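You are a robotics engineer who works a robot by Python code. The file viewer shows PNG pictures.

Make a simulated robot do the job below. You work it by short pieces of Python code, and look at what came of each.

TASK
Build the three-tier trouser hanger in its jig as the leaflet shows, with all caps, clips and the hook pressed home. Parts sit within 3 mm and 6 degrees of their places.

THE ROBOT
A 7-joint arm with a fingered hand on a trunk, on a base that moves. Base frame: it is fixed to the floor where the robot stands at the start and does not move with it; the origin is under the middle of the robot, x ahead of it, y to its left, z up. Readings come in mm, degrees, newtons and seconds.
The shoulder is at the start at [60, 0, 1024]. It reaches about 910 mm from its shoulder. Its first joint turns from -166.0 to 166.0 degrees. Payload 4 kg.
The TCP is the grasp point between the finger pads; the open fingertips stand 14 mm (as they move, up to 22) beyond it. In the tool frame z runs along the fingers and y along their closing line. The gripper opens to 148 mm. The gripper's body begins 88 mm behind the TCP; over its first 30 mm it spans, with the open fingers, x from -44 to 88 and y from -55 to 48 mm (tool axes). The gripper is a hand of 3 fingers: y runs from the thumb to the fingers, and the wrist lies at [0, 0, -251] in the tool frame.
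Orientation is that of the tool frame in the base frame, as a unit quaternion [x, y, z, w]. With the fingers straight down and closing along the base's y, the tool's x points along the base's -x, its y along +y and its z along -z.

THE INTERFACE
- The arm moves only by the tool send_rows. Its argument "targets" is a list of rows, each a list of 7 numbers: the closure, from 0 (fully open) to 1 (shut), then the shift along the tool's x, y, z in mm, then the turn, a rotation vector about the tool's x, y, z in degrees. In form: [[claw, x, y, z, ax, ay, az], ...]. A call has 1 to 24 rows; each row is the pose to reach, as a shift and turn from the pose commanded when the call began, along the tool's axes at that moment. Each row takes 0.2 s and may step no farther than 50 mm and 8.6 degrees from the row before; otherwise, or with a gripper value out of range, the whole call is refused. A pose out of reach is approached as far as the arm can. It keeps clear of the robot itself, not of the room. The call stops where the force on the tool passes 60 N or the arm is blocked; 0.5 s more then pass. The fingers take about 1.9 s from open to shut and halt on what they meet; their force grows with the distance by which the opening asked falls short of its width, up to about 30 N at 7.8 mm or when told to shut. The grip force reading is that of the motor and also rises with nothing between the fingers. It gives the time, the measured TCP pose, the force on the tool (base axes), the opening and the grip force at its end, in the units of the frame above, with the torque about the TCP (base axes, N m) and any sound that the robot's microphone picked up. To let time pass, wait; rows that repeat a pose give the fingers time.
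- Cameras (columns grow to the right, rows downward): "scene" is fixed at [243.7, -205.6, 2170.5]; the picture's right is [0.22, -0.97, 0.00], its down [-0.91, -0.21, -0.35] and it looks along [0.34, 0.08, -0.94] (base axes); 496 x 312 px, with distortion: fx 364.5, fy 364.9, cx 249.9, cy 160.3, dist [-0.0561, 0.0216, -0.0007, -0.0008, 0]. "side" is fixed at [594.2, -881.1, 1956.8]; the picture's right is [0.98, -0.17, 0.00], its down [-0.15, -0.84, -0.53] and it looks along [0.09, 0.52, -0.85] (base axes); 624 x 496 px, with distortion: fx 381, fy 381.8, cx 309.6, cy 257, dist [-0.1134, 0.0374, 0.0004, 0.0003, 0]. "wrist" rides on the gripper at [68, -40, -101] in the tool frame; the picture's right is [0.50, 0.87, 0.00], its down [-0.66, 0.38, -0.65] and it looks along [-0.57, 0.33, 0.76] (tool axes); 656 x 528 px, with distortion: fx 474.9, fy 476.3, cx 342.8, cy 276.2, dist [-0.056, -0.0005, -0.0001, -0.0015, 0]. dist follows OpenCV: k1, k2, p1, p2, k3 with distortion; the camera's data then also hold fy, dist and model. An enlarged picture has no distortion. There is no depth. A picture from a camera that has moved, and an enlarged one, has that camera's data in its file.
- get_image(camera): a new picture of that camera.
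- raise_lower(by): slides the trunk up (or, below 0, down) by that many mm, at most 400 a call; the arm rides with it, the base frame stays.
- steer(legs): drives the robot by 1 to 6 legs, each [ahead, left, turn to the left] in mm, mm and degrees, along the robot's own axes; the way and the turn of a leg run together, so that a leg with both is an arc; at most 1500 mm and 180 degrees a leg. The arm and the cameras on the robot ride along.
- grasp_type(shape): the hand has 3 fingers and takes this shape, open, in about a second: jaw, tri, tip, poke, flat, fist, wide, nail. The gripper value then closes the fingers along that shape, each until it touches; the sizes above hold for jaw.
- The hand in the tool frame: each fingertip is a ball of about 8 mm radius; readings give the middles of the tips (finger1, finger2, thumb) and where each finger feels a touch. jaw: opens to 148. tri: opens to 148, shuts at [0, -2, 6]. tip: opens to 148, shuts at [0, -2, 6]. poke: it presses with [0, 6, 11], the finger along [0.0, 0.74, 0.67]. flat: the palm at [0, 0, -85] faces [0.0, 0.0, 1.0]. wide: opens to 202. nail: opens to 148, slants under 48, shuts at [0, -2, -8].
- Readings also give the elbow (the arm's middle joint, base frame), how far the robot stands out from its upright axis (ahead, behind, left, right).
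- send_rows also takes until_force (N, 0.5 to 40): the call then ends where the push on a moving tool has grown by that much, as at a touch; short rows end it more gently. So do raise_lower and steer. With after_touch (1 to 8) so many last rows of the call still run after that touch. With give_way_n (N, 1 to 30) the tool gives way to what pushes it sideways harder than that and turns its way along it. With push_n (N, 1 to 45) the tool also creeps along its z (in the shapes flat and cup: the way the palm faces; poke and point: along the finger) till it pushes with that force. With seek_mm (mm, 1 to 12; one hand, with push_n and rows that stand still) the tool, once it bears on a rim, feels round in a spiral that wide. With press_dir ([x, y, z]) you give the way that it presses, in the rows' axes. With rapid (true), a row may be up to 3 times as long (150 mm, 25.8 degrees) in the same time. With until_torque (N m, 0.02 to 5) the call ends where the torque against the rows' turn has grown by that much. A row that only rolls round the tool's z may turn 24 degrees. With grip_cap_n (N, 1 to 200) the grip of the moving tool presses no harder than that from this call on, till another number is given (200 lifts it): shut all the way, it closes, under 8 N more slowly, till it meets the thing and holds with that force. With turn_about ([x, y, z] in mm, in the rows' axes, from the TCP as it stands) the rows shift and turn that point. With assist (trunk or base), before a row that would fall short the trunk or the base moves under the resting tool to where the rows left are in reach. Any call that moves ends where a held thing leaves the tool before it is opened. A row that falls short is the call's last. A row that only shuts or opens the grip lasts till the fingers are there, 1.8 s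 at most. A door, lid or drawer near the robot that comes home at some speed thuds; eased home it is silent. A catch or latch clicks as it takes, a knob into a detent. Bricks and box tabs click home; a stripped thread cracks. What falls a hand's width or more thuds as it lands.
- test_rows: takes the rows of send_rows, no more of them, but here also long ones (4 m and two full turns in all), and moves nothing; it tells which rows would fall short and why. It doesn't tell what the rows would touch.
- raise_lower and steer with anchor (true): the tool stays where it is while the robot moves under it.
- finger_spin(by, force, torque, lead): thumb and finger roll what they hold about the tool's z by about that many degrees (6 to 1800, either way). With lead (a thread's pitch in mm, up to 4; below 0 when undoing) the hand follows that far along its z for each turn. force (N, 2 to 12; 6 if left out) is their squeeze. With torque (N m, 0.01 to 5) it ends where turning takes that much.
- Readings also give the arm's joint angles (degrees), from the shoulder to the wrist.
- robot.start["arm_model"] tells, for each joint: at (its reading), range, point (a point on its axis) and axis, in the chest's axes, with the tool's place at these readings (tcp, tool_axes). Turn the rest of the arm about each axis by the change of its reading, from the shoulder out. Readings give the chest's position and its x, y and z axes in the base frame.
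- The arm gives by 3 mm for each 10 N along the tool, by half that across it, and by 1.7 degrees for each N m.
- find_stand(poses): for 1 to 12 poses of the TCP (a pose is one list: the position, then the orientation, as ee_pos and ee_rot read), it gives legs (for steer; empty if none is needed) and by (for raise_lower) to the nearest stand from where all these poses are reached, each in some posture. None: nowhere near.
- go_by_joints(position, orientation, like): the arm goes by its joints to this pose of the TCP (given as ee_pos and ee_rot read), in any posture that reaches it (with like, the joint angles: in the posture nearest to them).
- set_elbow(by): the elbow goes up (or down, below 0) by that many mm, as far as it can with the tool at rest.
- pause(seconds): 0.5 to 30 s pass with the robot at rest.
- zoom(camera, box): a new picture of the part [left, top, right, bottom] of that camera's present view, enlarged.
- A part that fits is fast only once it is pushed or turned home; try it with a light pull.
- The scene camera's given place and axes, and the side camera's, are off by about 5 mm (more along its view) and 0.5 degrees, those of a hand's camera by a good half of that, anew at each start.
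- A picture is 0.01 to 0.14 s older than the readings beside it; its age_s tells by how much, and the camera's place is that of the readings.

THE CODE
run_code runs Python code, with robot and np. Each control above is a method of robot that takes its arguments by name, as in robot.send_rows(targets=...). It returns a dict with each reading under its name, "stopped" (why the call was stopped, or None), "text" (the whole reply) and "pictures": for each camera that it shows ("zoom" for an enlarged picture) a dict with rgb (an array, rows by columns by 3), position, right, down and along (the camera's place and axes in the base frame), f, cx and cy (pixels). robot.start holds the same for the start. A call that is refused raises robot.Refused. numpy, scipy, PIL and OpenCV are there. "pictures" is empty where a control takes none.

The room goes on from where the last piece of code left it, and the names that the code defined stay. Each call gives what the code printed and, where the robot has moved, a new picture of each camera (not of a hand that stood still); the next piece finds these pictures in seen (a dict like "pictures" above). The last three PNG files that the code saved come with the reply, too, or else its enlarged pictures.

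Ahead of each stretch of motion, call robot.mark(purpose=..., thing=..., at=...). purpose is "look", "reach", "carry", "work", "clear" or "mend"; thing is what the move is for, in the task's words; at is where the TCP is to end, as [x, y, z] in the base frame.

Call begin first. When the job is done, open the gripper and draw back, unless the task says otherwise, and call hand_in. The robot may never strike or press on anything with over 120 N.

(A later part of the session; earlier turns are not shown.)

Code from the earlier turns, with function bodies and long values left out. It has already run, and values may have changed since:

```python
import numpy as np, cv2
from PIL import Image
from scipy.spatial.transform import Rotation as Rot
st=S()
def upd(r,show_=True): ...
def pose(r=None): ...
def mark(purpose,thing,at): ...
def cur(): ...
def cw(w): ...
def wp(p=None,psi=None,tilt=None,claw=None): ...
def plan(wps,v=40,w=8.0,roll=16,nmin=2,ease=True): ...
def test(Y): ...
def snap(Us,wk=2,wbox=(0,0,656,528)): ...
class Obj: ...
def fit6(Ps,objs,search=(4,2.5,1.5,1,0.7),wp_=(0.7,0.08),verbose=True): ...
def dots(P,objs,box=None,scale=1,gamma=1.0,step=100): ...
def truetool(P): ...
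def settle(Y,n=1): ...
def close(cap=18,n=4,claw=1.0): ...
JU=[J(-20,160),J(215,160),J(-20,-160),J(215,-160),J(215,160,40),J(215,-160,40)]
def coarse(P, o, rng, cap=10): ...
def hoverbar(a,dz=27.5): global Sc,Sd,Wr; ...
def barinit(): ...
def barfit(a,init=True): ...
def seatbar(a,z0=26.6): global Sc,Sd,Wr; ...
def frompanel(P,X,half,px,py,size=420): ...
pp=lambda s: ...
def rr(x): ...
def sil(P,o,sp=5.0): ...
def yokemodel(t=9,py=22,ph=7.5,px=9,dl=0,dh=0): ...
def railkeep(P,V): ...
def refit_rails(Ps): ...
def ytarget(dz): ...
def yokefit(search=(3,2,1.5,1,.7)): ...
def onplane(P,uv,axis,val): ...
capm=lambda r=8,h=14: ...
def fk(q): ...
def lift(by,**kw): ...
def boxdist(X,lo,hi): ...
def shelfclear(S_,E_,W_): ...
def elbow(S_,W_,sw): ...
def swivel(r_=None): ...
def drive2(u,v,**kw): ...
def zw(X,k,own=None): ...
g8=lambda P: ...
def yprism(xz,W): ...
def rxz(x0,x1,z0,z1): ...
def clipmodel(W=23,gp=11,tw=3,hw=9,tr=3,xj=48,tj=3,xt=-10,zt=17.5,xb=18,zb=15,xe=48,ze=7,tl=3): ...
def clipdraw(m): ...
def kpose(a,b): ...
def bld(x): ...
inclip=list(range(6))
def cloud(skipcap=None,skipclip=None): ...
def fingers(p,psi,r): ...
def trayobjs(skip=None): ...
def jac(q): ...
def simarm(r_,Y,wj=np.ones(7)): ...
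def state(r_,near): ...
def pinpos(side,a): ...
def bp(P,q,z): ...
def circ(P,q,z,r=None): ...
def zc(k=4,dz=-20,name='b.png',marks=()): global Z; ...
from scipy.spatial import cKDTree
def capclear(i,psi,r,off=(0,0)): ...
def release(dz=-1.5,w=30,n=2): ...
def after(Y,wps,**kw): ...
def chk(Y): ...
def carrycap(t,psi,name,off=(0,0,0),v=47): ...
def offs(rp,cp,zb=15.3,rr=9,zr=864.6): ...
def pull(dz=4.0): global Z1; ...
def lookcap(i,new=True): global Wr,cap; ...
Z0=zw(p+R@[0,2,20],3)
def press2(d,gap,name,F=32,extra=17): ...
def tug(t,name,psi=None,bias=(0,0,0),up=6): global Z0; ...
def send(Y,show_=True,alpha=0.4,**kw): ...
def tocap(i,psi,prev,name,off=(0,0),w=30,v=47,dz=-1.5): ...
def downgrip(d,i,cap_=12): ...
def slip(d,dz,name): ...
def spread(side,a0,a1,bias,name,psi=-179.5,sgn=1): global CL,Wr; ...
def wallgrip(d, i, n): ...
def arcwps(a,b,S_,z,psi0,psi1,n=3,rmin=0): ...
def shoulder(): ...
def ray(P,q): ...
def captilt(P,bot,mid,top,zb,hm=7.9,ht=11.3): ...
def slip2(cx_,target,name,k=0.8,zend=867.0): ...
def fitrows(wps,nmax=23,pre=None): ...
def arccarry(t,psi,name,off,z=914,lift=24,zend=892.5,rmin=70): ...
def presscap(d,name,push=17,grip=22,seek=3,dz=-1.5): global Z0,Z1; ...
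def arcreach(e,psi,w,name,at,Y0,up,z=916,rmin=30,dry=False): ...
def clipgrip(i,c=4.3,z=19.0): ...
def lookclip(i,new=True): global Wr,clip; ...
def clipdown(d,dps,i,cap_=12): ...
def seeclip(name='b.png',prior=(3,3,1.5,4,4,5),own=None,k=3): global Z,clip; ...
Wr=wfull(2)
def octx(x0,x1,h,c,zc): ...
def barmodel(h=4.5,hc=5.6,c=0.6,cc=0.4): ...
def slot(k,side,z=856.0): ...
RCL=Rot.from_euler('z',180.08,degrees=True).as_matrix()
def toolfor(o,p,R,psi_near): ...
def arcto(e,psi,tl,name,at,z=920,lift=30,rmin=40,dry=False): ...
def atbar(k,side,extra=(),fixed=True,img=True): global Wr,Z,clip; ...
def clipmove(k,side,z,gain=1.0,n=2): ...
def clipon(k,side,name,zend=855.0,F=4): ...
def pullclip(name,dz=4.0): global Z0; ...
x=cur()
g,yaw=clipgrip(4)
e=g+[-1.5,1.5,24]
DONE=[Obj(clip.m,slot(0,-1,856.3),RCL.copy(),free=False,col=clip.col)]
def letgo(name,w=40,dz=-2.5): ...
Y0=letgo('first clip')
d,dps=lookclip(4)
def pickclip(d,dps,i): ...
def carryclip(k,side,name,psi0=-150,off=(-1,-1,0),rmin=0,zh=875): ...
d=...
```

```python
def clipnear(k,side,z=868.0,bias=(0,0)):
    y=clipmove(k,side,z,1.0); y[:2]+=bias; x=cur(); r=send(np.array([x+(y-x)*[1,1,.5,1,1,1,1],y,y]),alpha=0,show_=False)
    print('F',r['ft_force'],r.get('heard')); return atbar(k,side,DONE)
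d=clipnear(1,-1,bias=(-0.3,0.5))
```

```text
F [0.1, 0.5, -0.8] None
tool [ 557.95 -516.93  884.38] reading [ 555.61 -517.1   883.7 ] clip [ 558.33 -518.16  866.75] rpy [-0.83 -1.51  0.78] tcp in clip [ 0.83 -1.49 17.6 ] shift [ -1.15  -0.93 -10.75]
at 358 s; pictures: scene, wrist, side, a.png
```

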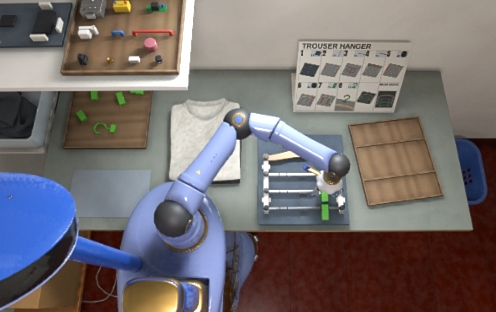

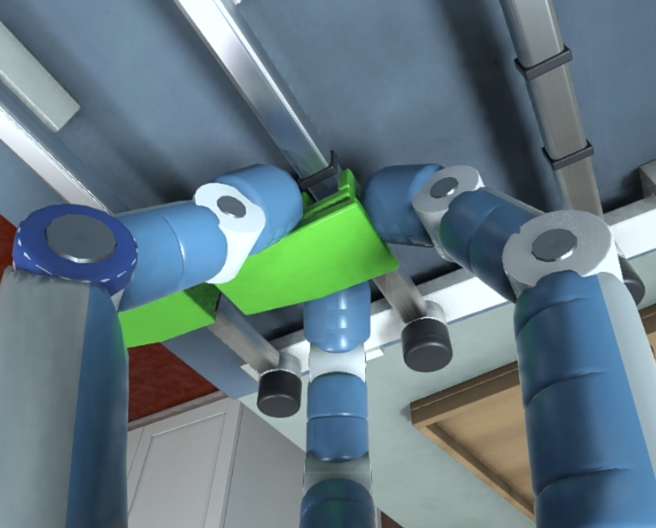

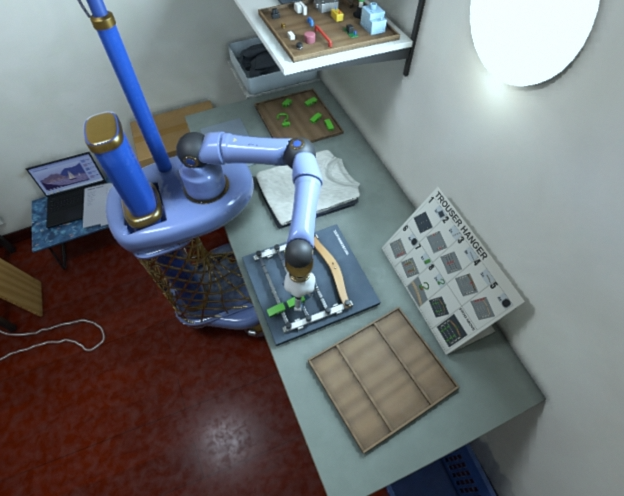

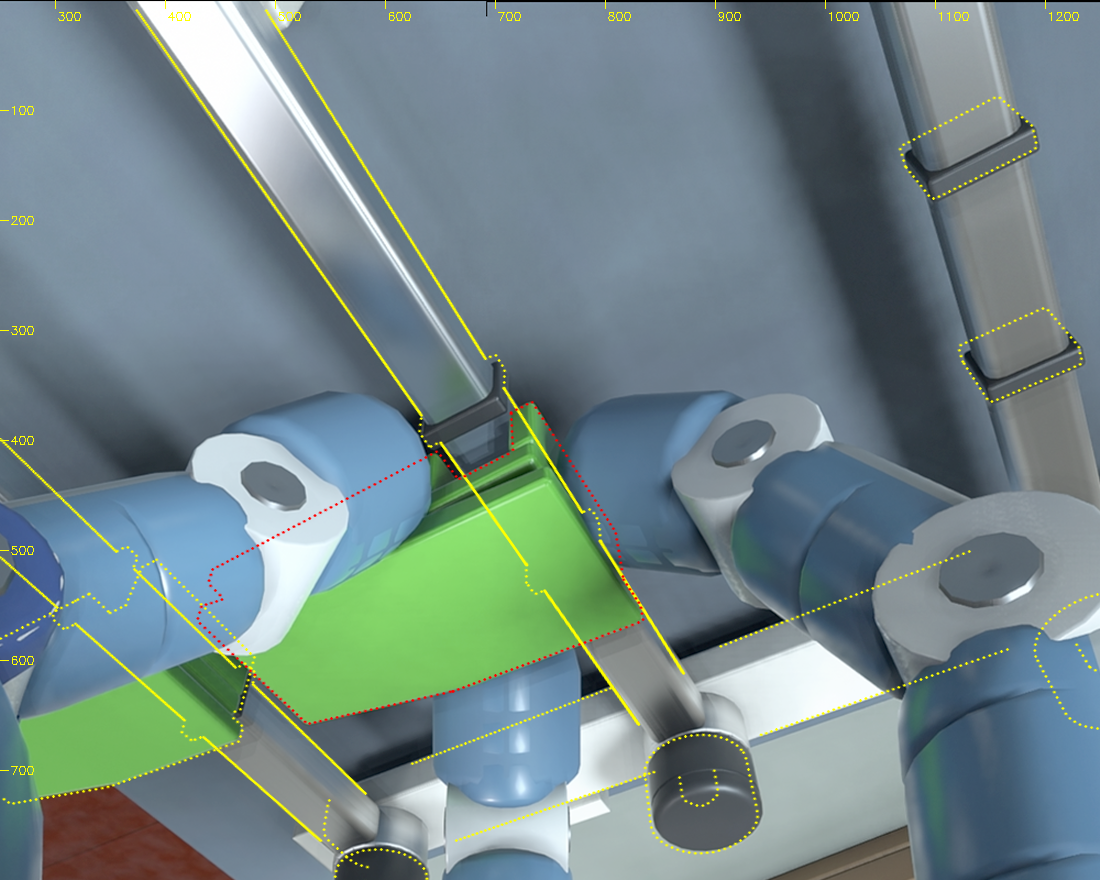

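```python
def clipon(d,name,F=6,over=2.0):
    x=cur(); y=x.copy(); y[:2]+=d[:2]; y[2]-=0.5; rows=[y.copy()]; z=0.5; tot=-d[2]+over
    while z<tot-0.1: s=min(2.0,tot-z); z+=s; y[2]-=s; rows.append(y.copy())
    mark('carry',name,y[:3]); return send(np.array(rows),alpha=0,until_force=F)
r=clipon(d*[.9,.8,1],'second clip'); d=atbar(1,-1,DONE)
```

```text
t 359.7 pos [ 554.37 -517.13  881.6 ] yaw/lean [-149.26   -0.93   -1.42] F [-0.7   0.06  3.5 ] Tq [-0.   -0.02 -0.01] w 25.5 g 11.8 stop stopped in row 5: the force on the tool changed by as much as was asked; the commanded pose now lies on the row's line, as far along as the tool got
   tips [[14.2, 8.5, 5.1], [-16.8, 10.0, 4.6], [-0.5, -19.0, 4.7]] elbow [ 680.63 -211.61 1164.6 ] q [26.9, 82.8, -83.6, 92.1, 82.8, 81.8, -59.3] chest [ 339.99  -26.49 1125.9 ]
    {'touch': [[8.3, 4.6, 4.6], [-15.2, 5.9, 4.5], [-1.3, -14.5, 4.9]], "joints allow a turn about the tool's z of": [230.0, -110.0], 'stopped in row 5': "the force on the tool changed by as much as was asked; the commanded pose now lies on the row's line, as far along as the tool got"}
tool [ 557.81 -517.7   882.02] reading [ 554.37 -517.13  881.6 ] clip [ 558.11 -518.95  864.96] rpy [-2.18 -1.57  0.45] tcp in clip [ 0.75 -1.9  16.98] shift [-0.93 -0.14 -8.96]
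at 360 s; pictures: scene, wrist, side, a.png
```

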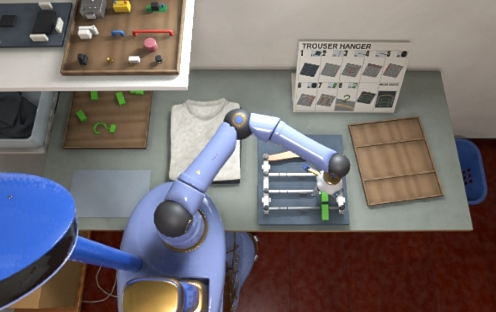

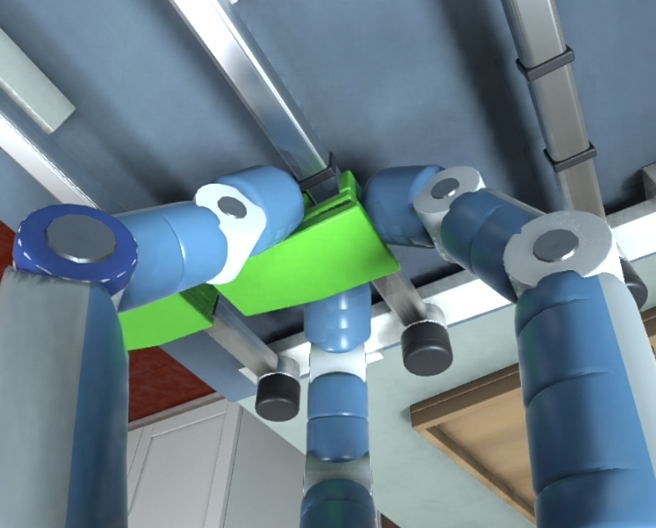

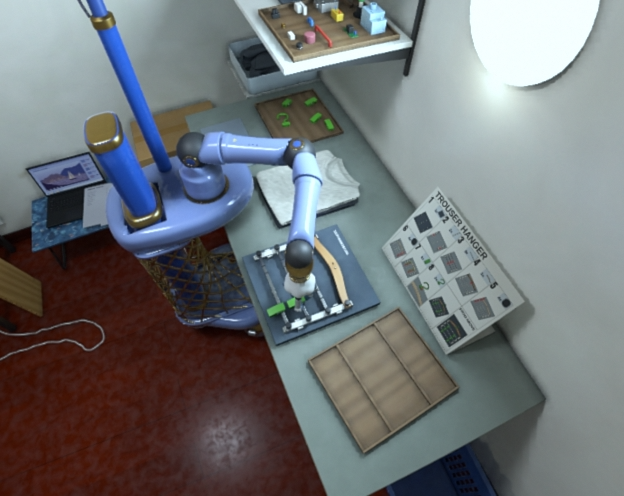

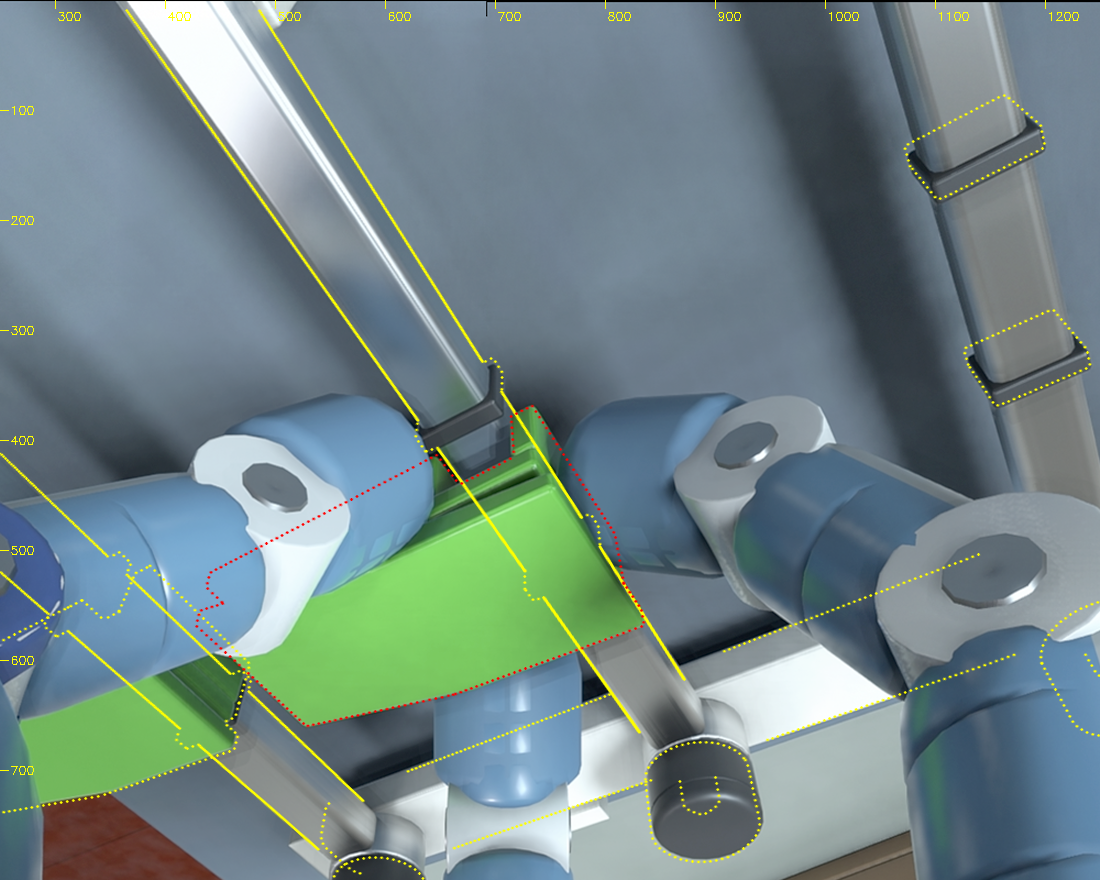

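```python
x=cur(); rows=[np.r_[x[:3]+[-1.1,-0.1,dz],x[3:]] for dz in (1.5,0,-2,-4,-6,-8,-9.5)]
r=send(np.array(rows),alpha=0,until_force=8); d=atbar(1,-1,DONE)
```

```text
t 361.4 pos [ 554.2  -517.91  873.5 ] yaw/lean [-149.15   -0.82   -1.41] F [ 0.08 -0.12  1.9 ] Tq [0.01 0.01 0.  ] w 25.5 g 12.7 stop None
   tips [[13.9, 6.8, 5.3], [-17.6, 8.6, 6.0], [-0.2, -20.3, 5.5]] elbow [ 680.77 -211.44 1162.4 ] q [27.0, 83.1, -82.7, 92.4, 83.3, 80.9, -59.6] chest [ 339.99  -26.49 1126.  ]
    {'touch': [[8.9, 5.0, 5.1], [-15.4, 5.4, 5.1], [-3.1, -15.2, 4.6]], "joints allow a turn about the tool's z of": [230.0, -110.0]}
   reading-aim [1.46 0.91 2.45] [-0.02 -0.15  0.19]
tool [ 556.07 -517.63  874.21] reading [ 554.2  -517.91  873.5 ] clip [ 556.46 -518.74  857.09] rpy [-1.64 -0.43 -0.08] tcp in clip [ 0.52 -1.6  17.08] shift [ 0.72 -0.35 -1.09]
at 361 s; pictures: scene, wrist, side, a.png
```

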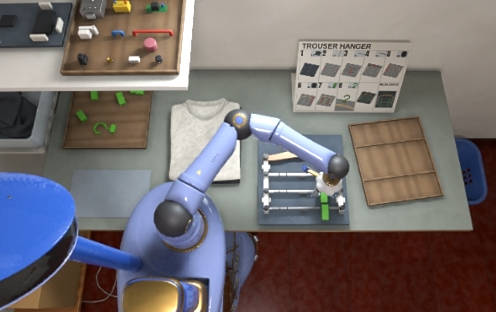

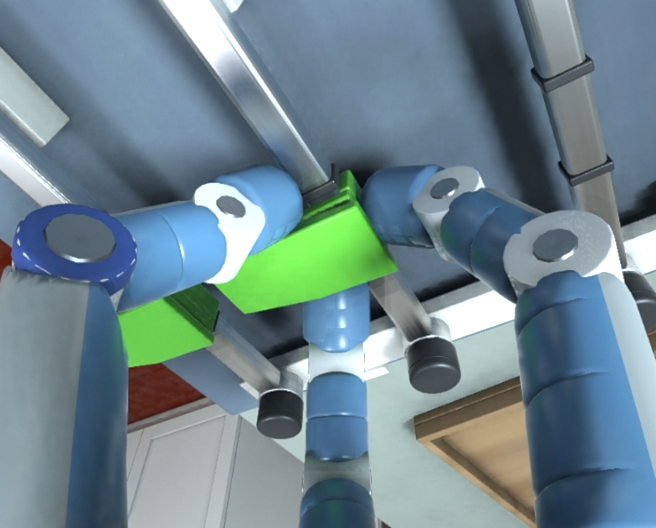

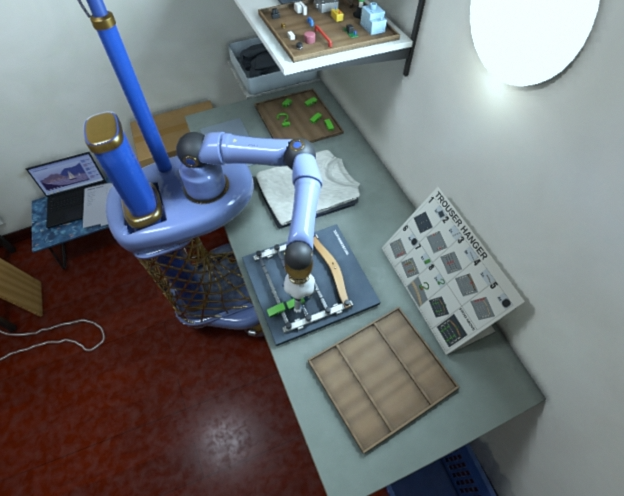

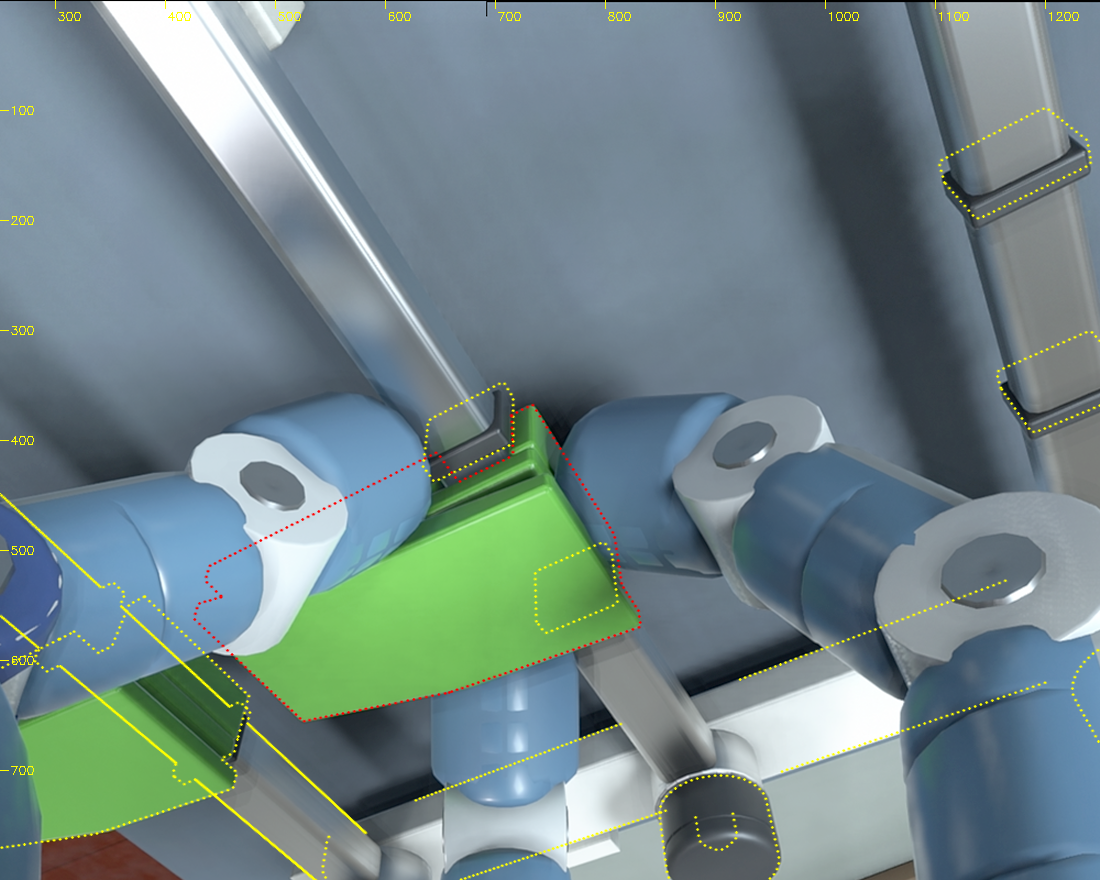

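```python
def presshome(name,dz=4.0,F=11):
    x=cur(); mark('work',name,x[:3]-[0,0,dz]); rows=[np.r_[x[:3]-[0,0,s],x[3:]] for s in np.arange(1.3,dz+.1,1.3)]
    return send(np.array(rows),alpha=0,until_force=F)
def snapped(r): h=str(r.get('heard')); return 'snap' in h and 'pop' not in h
r=presshome('second clip')
if snapped(r): pullclip('second clip',4+0.3*max(0,r['ft_force'][2])+0.5)
else: d=atbar(1,-1,DONE)
```

```text
t 362.3 pos [ 553.53 -518.17  870.9 ] yaw/lean [-149.15   -0.82   -1.41] F [ 1.68 -1.2   7.6 ] Tq [0. 0. 0.] w 25.9 g 11.7 stop None
   tips [[13.9, 6.8, 5.3], [-16.1, 8.7, 4.5], [-0.2, -20.3, 5.5]] elbow [ 677.83 -215.39 1161.1 ] q [27.1, 83.2, -82.5, 92.3, 83.4, 80.6, -59.6] chest [ 340.06  -26.2  1126.  ]
    {'touch': [[9.4, 5.1, 4.6], [-15.4, 4.9, 3.9], [-1.5, -15.1, 4.3]], "joints allow a turn about the tool's z of": [230.0, -110.0], 'heard': 'snap'}
   reading-aim [0.78 0.65 3.75] [-0.02 -0.15  0.19]
t 362.9 pos [ 553.54 -517.66  872.9 ] yaw/lean [-149.26   -0.95   -1.31] F [ 1.1  -0.56 -2.7 ] Tq [-0.02 -0.05 -0.01] w 25.8 g 11.9 stop None
   tips [[13.9, 6.8, 5.3], [-16.1, 8.7, 4.5], [-0.2, -20.3, 5.5]] elbow [ 680.83 -211.66 1161.3 ] q [27.1, 82.9, -82.5, 92.3, 83.0, 80.7, -59.5] chest [ 340.24  -26.76 1125.8 ]
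    {'touch': [[8.3, 5.1, 4.9], [-14.6, 5.0, 4.8], [-2.0, -14.6, 5.0]], "joints allow a turn about the tool's z of": [230.0, -110.0]}
   reading-aim [ 0.79  1.16 -1.03] [ 0.07 -0.02  0.08]
at 363 s; pictures: scene, wrist, side, b.png
```

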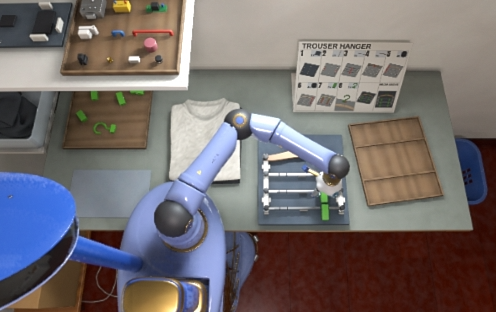

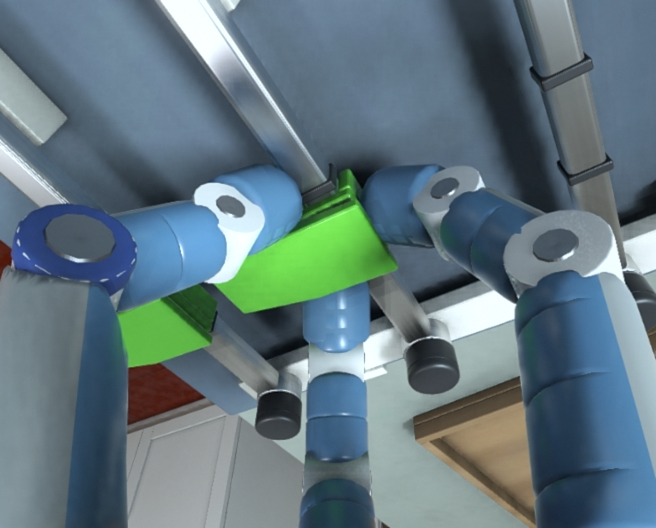

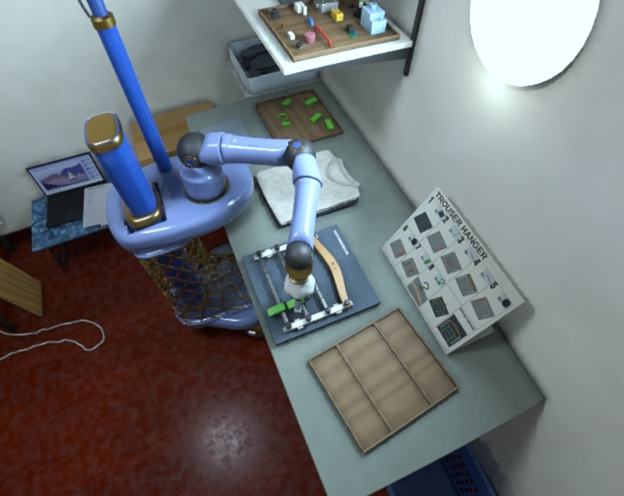

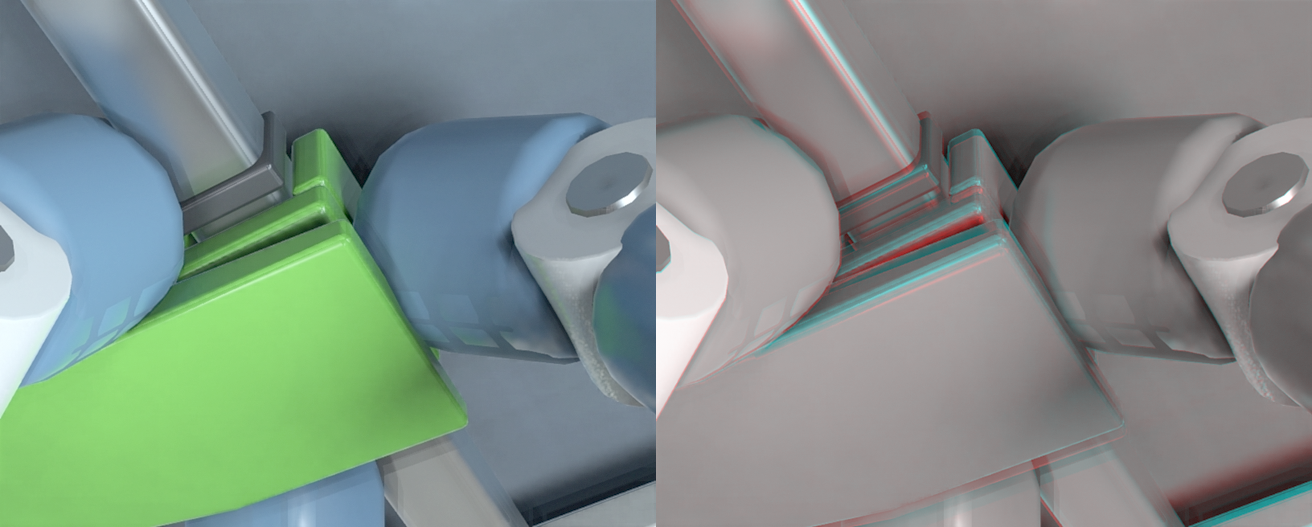

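```python
DONE.append(Obj(clip.m,slot(1,-1,856.3),RCL.copy(),free=False,col=clip.col))
Y0=letgo('second clip',dz=-1.5); x=cur()
r=send(np.vstack([Y0,after(Y0,[wp([x[0]+15,x[1]+10,916],None,[0,0])],v=25)]),show_=False)
g,yaw=clipgrip(0); mark('reach','third clip',g)
r=drive2(343,194)
Sc,Sd,_=snap(JU,0)
for o in DONE: o.free=True; o.prior=[2,2,2,3,3,3]
fit6([Sc,Sd],DONE,search=(2,1.5,1,.7,.5))
for o in DONE: o.free=False
Image.fromarray(dots(Sd,DONE,None,1.2,.8)).save('a.png')
```

```text
heard None
leg [  1.07 220.     0.  ]
t 367.4 pos [ 570.46 -284.27  911.7 ] yaw/lean [-149.01   -0.32   -0.17] F [-0.7   0.06 -0.5 ] Tq [ 0.   -0.03  0.  ] w 39.3 g 0.0 stop None
   tips [[24.1, 13.9, 6.7], [-23.9, 14.8, 6.3], [0.2, -28.6, 6.3]] elbow [ 684.47   21.96 1183.6 ] q [25.1, 79.3, -85.5, 92.5, 79.2, 84.8, -57.8] chest [ 341.16  193.84 1125.3 ]
base at [339.63 192.95   0.  ] -0.1999999999999993 swivel/clear (np.float64(79.23998476792485), np.float64(104.14973902202979))
obj [ 491.86 -518.54  856.69] rpy [  1.36  -0.84 179.47] +- [0.09 0.18 0.19 0.71 0.41 0.2 ]
obj [ 556.98 -518.65  856.86] rpy [  0.86   0.31 179.84] +- [0.09 0.2  0.19 0.73 0.42 0.23]
inliers [('scene', 70, 57), ('scene', 67, 64), ('side', 84, 77), ('side', 84, 80)]
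at 367 s; pictures: scene, wrist, side, a.png
```

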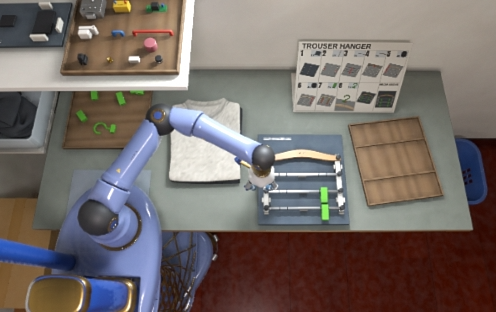

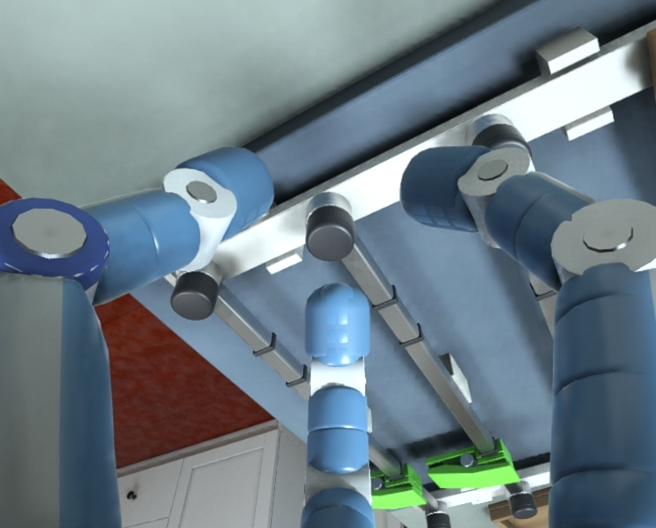

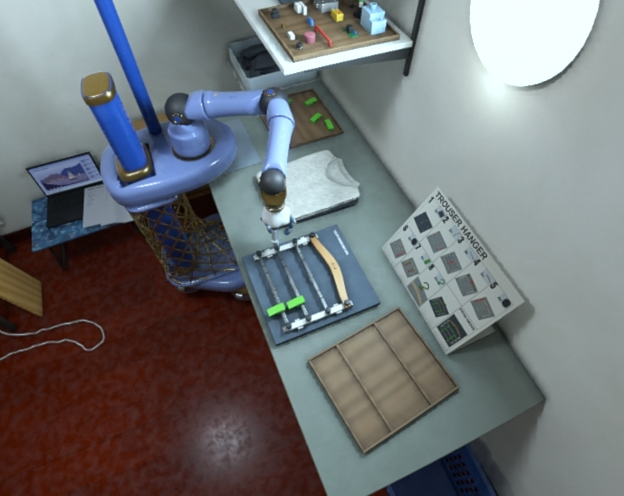

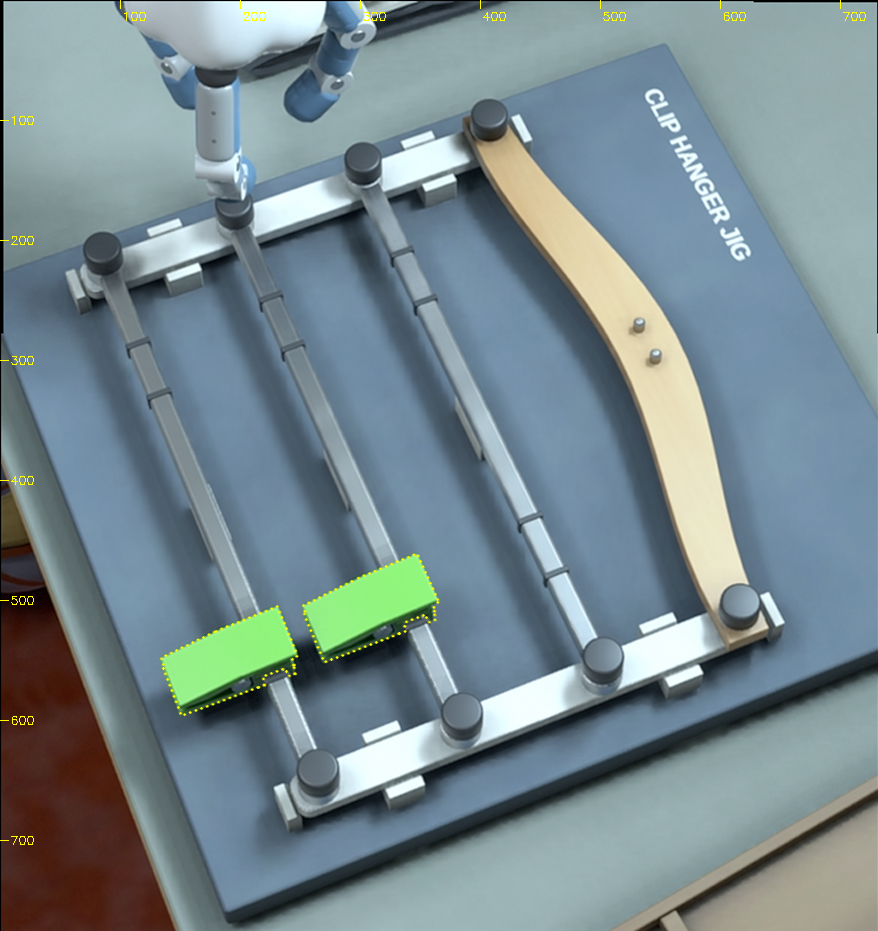

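```python
g,yaw=clipgrip(0,c=8.2,z=20); Q=cKDTree(cloud(skipclip=0)); print(g,Q.query(fingers(g,yaw-90,28.5))[0].min()-8.5)
x=cur(); e=g+[-3,0.5,23]; psi=yaw-90+120
W_=arcwps(x,e,shoulder(),916,x[3],psi,4,30); W_[-1][0][2]=900
Y,kw=fitrows(W_+[wp(e,psi,[0,0],cw(41))],23); Y=settle(Y); chk(Y); print(kw); test(Y)
r=send(Y,**kw); d,dps=lookclip(0)
```

```text
[993.08 414.9  845.7 ] 0.17390481803673197
rows 24 end q [-45.07  87.59 -83.3   49.81  83.8   86.45  46.28] j7 range -54.58987569868948 46.2757629811037 min clear 80.22027852455325 min swivel 79.33828660045546
{}
every row is in reach
fingertips at the last pose, as now bent (base frame): [[902.0, 632.0, 864.0], [872.0, 594.0, 864.0], [854.0, 639.0, 864.0]]
t 372.7 pos [987.35 412.53 866.9 ] yaw/lean [-141.     -0.2    -0.16] F [-0.29  0.07  0.  ] Tq [ 0.    0.   -0.02] w 40.4 g 0.1 stop None
   tips [[25.4, 14.7, 6.0], [-25.1, 14.3, 5.6], [0.2, -28.6, 6.3]] elbow [ 662.82  409.4  1138.9 ] q [-45.7, 87.1, -82.1, 51.5, 82.6, 85.9, 45.4] chest [ 341.66  195.16 1125.  ]
    {"joints allow a turn about the tool's z of": [120.0, -220.0]}
   reading-aim [-2.73 -2.88 -1.8 ] [-0.16  0.2  -0.11]
tool [990.5  412.6  866.49] [-140.94   -0.28   -0.09] clip [1000.63  415.94  825.6 ] -171.5 shift [  5.87   2.7  -21.89] dpsi -0.61
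at 373 s; pictures: scene, wrist, side, a.png
```

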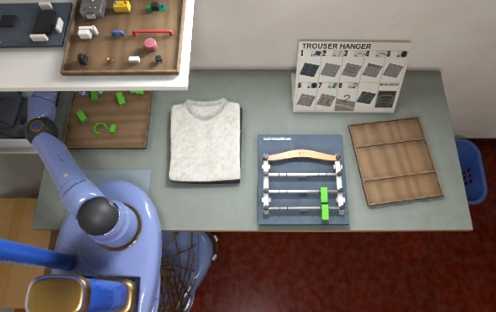

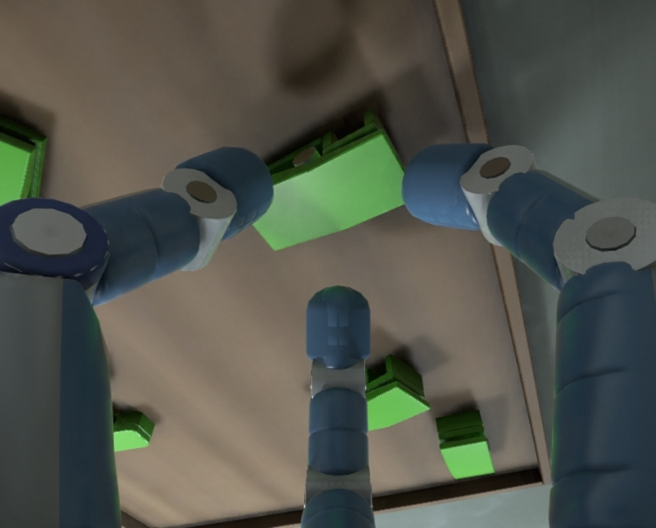

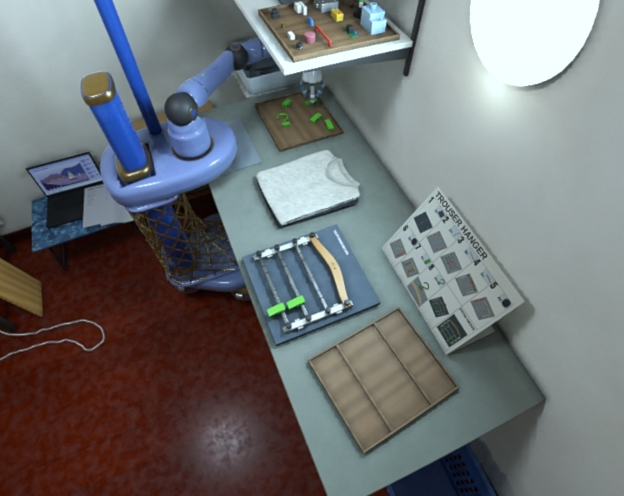

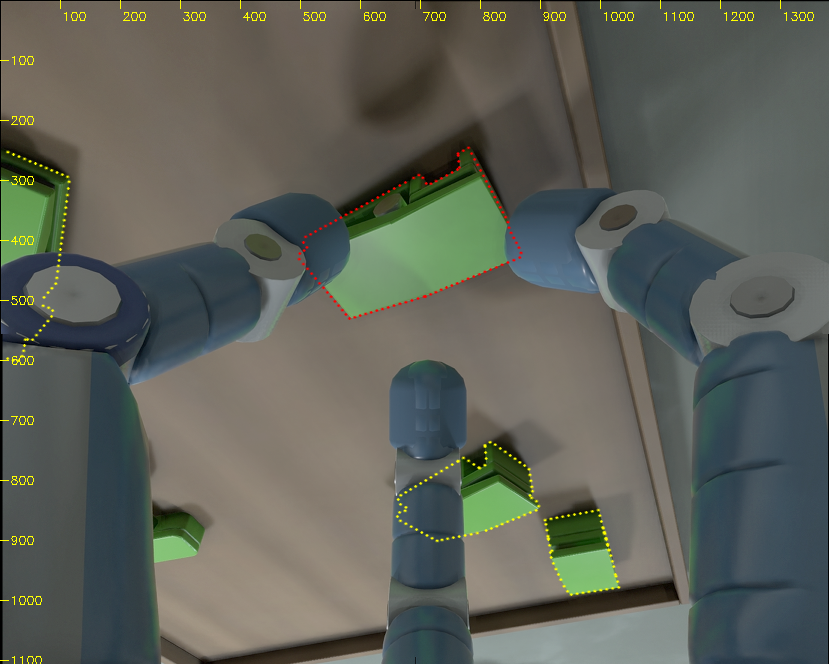

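```python
x=cur(); p=x[:3]+[1.0,2.3,-20.9]
r=send(plan([wp([p[0],p[1],x[2]-4],x[3]+dps),wp(p)],v=8),alpha=0,until_force=4,grip_cap_n=12)
if not r['stopped']:
    x=cur(); n=-clip.R[:,0]; rows=[np.r_[x[:3]+n*s,x[3:6],cw(2*(rr-8))] for s,rr in((2.2,25.5),(4.2,22.5))]
    send(np.array(rows),alpha=0,show_=False); close(12,4); inclip.remove(0)
    pt,Rt=truetool(zw(pose()[0],3)); clip.p=pt-clip.R@[2.3,-1.8,19.0]; seeclip(prior=(3,3,1,4,4,5),name=None); seeclip(prior=(2,2,1,4,4,5))
else: zc()
```

```text
t 374.1 pos [991.07 415.38 849.2 ] yaw/lean [-141.52    0.25   -0.06] F [-0.11  0.43 -0.4 ] Tq [ 0.    0.02 -0.01] w 40.4 g 0.0 stop None
   tips [[25.4, 14.7, 6.0], [-25.1, 14.3, 5.6], [0.2, -28.6, 6.3]] elbow [ 665.64  405.07 1127.1 ] q [-44.8, 88.6, -81.1, 49.4, 82.9, 84.0, 47.1] chest [ 341.57  195.18 1125.  ]
    {"joints allow a turn about the tool's z of": [120.0, -220.0]}
   reading-aim [ 1.08 -1.17  2.12] [-0.01 -0.3   0.01]
t 376.2 pos [996.3  415.84 848.5 ] yaw/lean [-141.52    0.27   -0.17] F [ 0.1  -0.02  0.3 ] Tq [ 0.02 -0.01 -0.01] w 30.2 g 11.7 stop None
   tips [[15.8, 9.2, 3.8], [-17.8, 10.1, 3.8], [-0.4, -19.1, 4.8]] elbow [ 672.    398.72 1129.3 ] q [-43.6, 88.7, -81.0, 47.1, 82.8, 84.1, 48.3] chest [ 341.64  195.06 1125.  ]
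    {'mean force': [-0.35, -0.03, -0.09], 'touch': [[11.1, 7.0, 4.4], [-15.0, 5.7, 3.8], [-2.5, -14.8, 4.9]], "joints allow a turn about the tool's z of": [120.0, -220.0]}
clip [998.89 415.61 826.69] rpy [  -1.08    1.19 -171.05] tcp in clip [ 1.41 -1.04 21.71]
clip [998.67 415.19 826.1 ] rpy [  -1.1     0.87 -171.22] tcp in clip [ 1.24 -1.44 22.28]
at 376 s; pictures: scene, wrist, side, b.png
```

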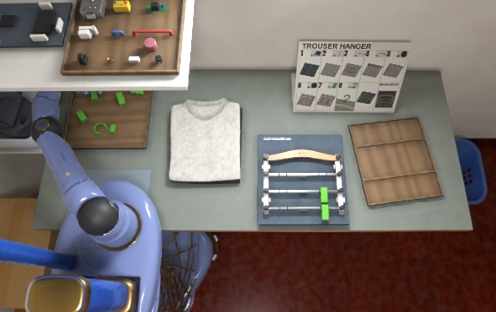

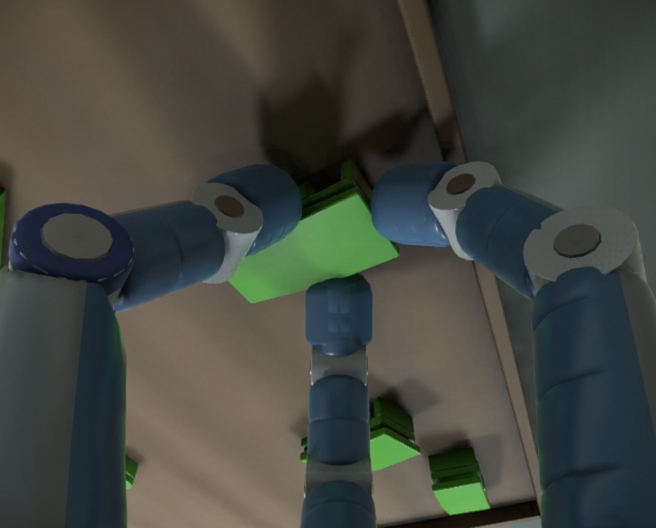

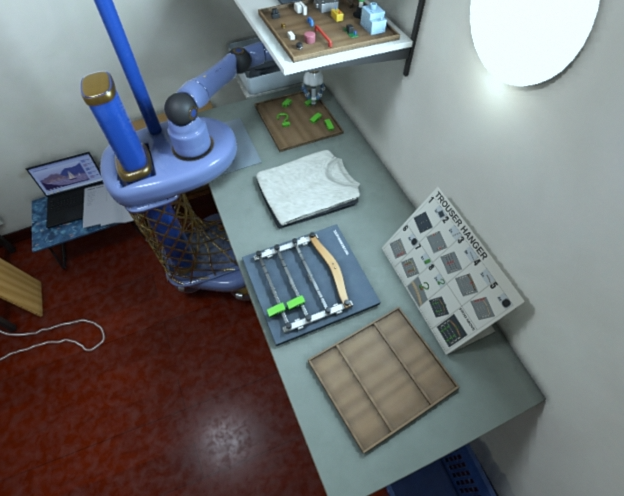

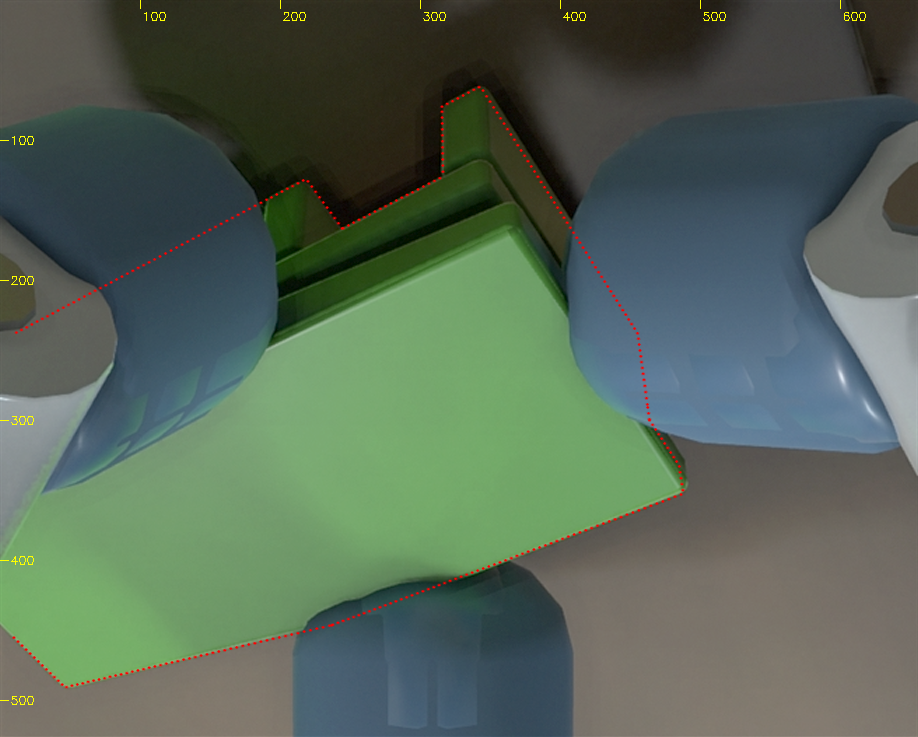

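```python
x=cur(); a=x.copy(); a[:3]+=clip.R[:,0]*[6.5,6.5,0]; b=a.copy(); b[6]=cw(36); c_=b.copy(); c_[2]-=4.0; c_[:3]+=clip.R[:,0]*[1.5,1.5,0]
mark('reach','third clip',c_[:3]); r=send(np.array([a,a,b,c_,c_]),alpha=0); close(12)
pt,Rt=truetool(zw(pose()[0],3)); clip.p=pt-clip.R@[2.3,-1.8,18.0]; seeclip(prior=(3,3,1,4,4,5),name=None); seeclip(prior=(2,2,1,4,4,5))
```

```text
t 378.1 pos [987.95 415.67 844.2 ] yaw/lean [-141.52    0.27   -0.17] F [ 0.2   0.88 -0.3 ] Tq [-0.02  0.02 -0.01] w 36.4 g 0.0 stop None
   tips [[20.4, 10.9, 4.8], [-20.7, 11.6, 4.9], [-0.1, -24.1, 5.5]] elbow [ 664.89  408.11 1125.9 ] q [-46.0, 89.0, -81.8, 51.5, 84.0, 84.0, 46.2] chest [ 341.67  194.75 1123.8 ]
    {"joints allow a turn about the tool's z of": [120.0, -220.0]}
   reading-aim [ 1.72 -0.28  1.12] [-0.13 -0.33  0.01]
t 379.5 pos [987.98 415.77 844.4 ] yaw/lean [-141.52    0.16   -0.2 ] F [ 0.93 -0.41  0.5 ] Tq [-0.03  0.02  0.  ] w 23.3 g 12.3 stop None
   tips [[15.4, 9.2, 5.1], [-17.3, 11.5, 5.8], [0.1, -19.2, 5.4]] elbow [ 664.89  408.11 1125.9 ] q [-46.0, 89.0, -81.8, 51.4, 84.0, 84.0, 46.2] chest [ 341.67  194.75 1123.8 ]
    {'mean force': [0.03, 0.18, 0.07], 'touch': [[10.7, 5.8, 4.4], [-14.1, 6.9, 5.8], [-1.8, -14.0, 5.8]], "joints allow a turn about the tool's z of": [120.0, -220.0]}
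clip [991.13 414.3  827.5 ] rpy [  -0.68    1.9  -170.21] tcp in clip [ 1.43 -1.78 17.25]
clip [991.19 414.46 827.7 ] rpy [  -0.79    2.   -170.16] tcp in clip [ 1.49 -1.67 17.07]
at 380 s; pictures: scene, wrist, side, b.png
```

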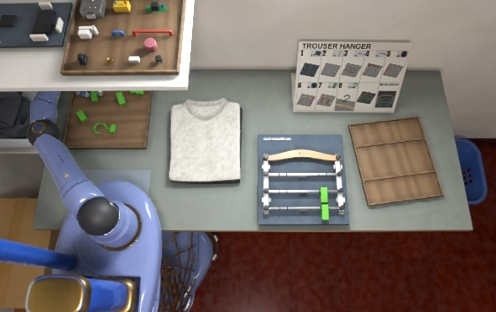

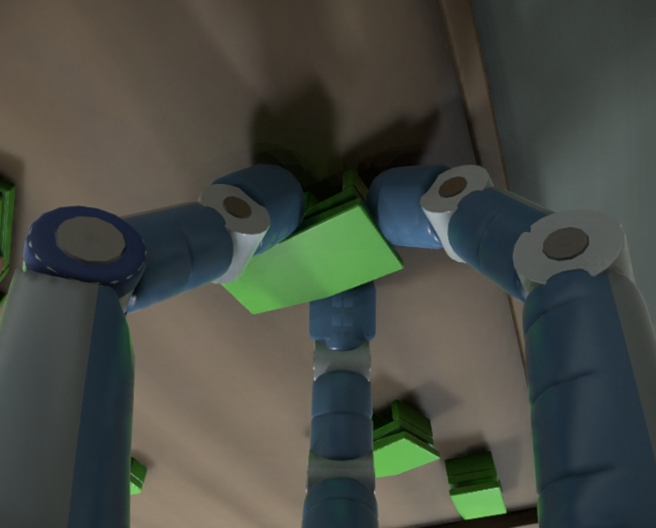

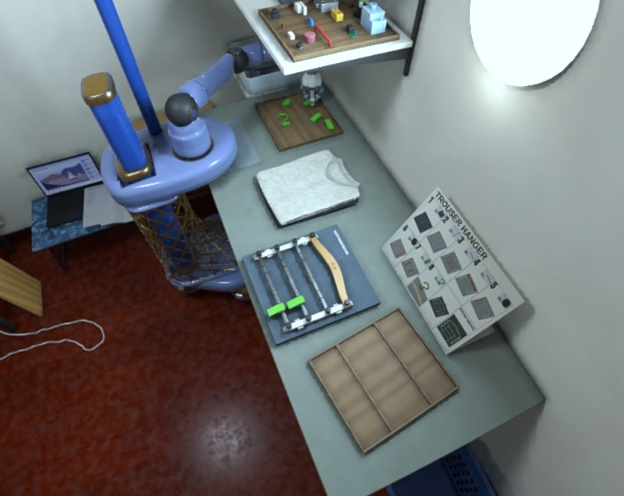

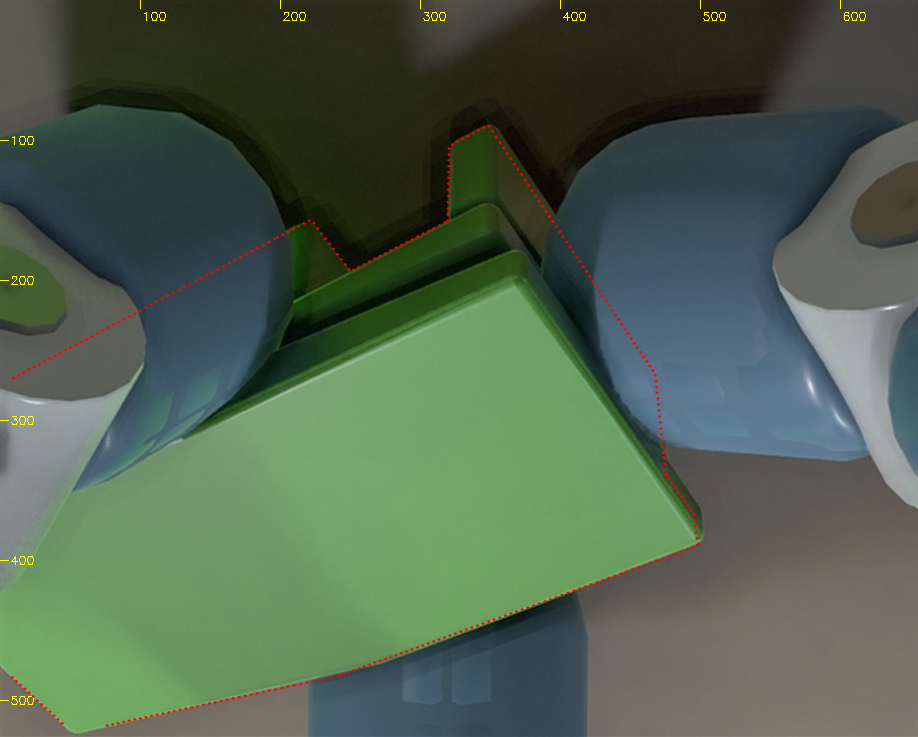

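```python
r=carryclip(0,1,'third clip',off=(-1.5,-1.2,0),rmin=30,zh=874); d=atbar(0,1,DONE)
```

```text
[ 490.26 -367.91  891.07] -151.23820766128833 [-1.05  1.88] br [-1.74  0.18 -1.32]
rows 24 end q [ 43.65  82.74 -83.11  75.38  80.05  83.42 -57.08] j7 range -57.076825921511364 46.033003174897054 min clear 72.36204567060686 min swivel 79.34435215724854
{'rapid': True}
t 384.7 pos [ 486.43 -368.76  892.4 ] yaw/lean [-151.22   -1.59   -1.03] F [-0.39 -0.83 -0.3 ] Tq [ 0.01  0.03 -0.01] w 23.4 g 12.1 stop None
   tips [[13.9, 6.5, 3.8], [-17.3, 9.8, 7.0], [-0.2, -19.3, 5.3]] elbow [ 616.05  -65.13 1163.7 ] q [43.5, 83.1, -83.9, 75.8, 80.7, 84.0, -57.6] chest [ 340.55  193.87 1125.  ]
    {'touch': [[9.5, 5.1, 4.1], [-14.9, 6.0, 5.1], [-1.8, -14.2, 4.4]], "joints allow a turn about the tool's z of": [230.0, -180.0]}
   reading-aim [-1.12  0.22  1.99] [ 0.02 -0.29  0.01]
tool [ 489.32 -367.86  893.03] reading [ 486.43 -368.76  892.4 ] clip [ 489.29 -369.72  876.49] rpy [ 1.4   1.11 -1.65] tcp in clip [-0.3  -1.46 16.58] shift [  2.47   0.15 -20.49]
at 385 s; pictures: scene, wrist, side, a.png
```

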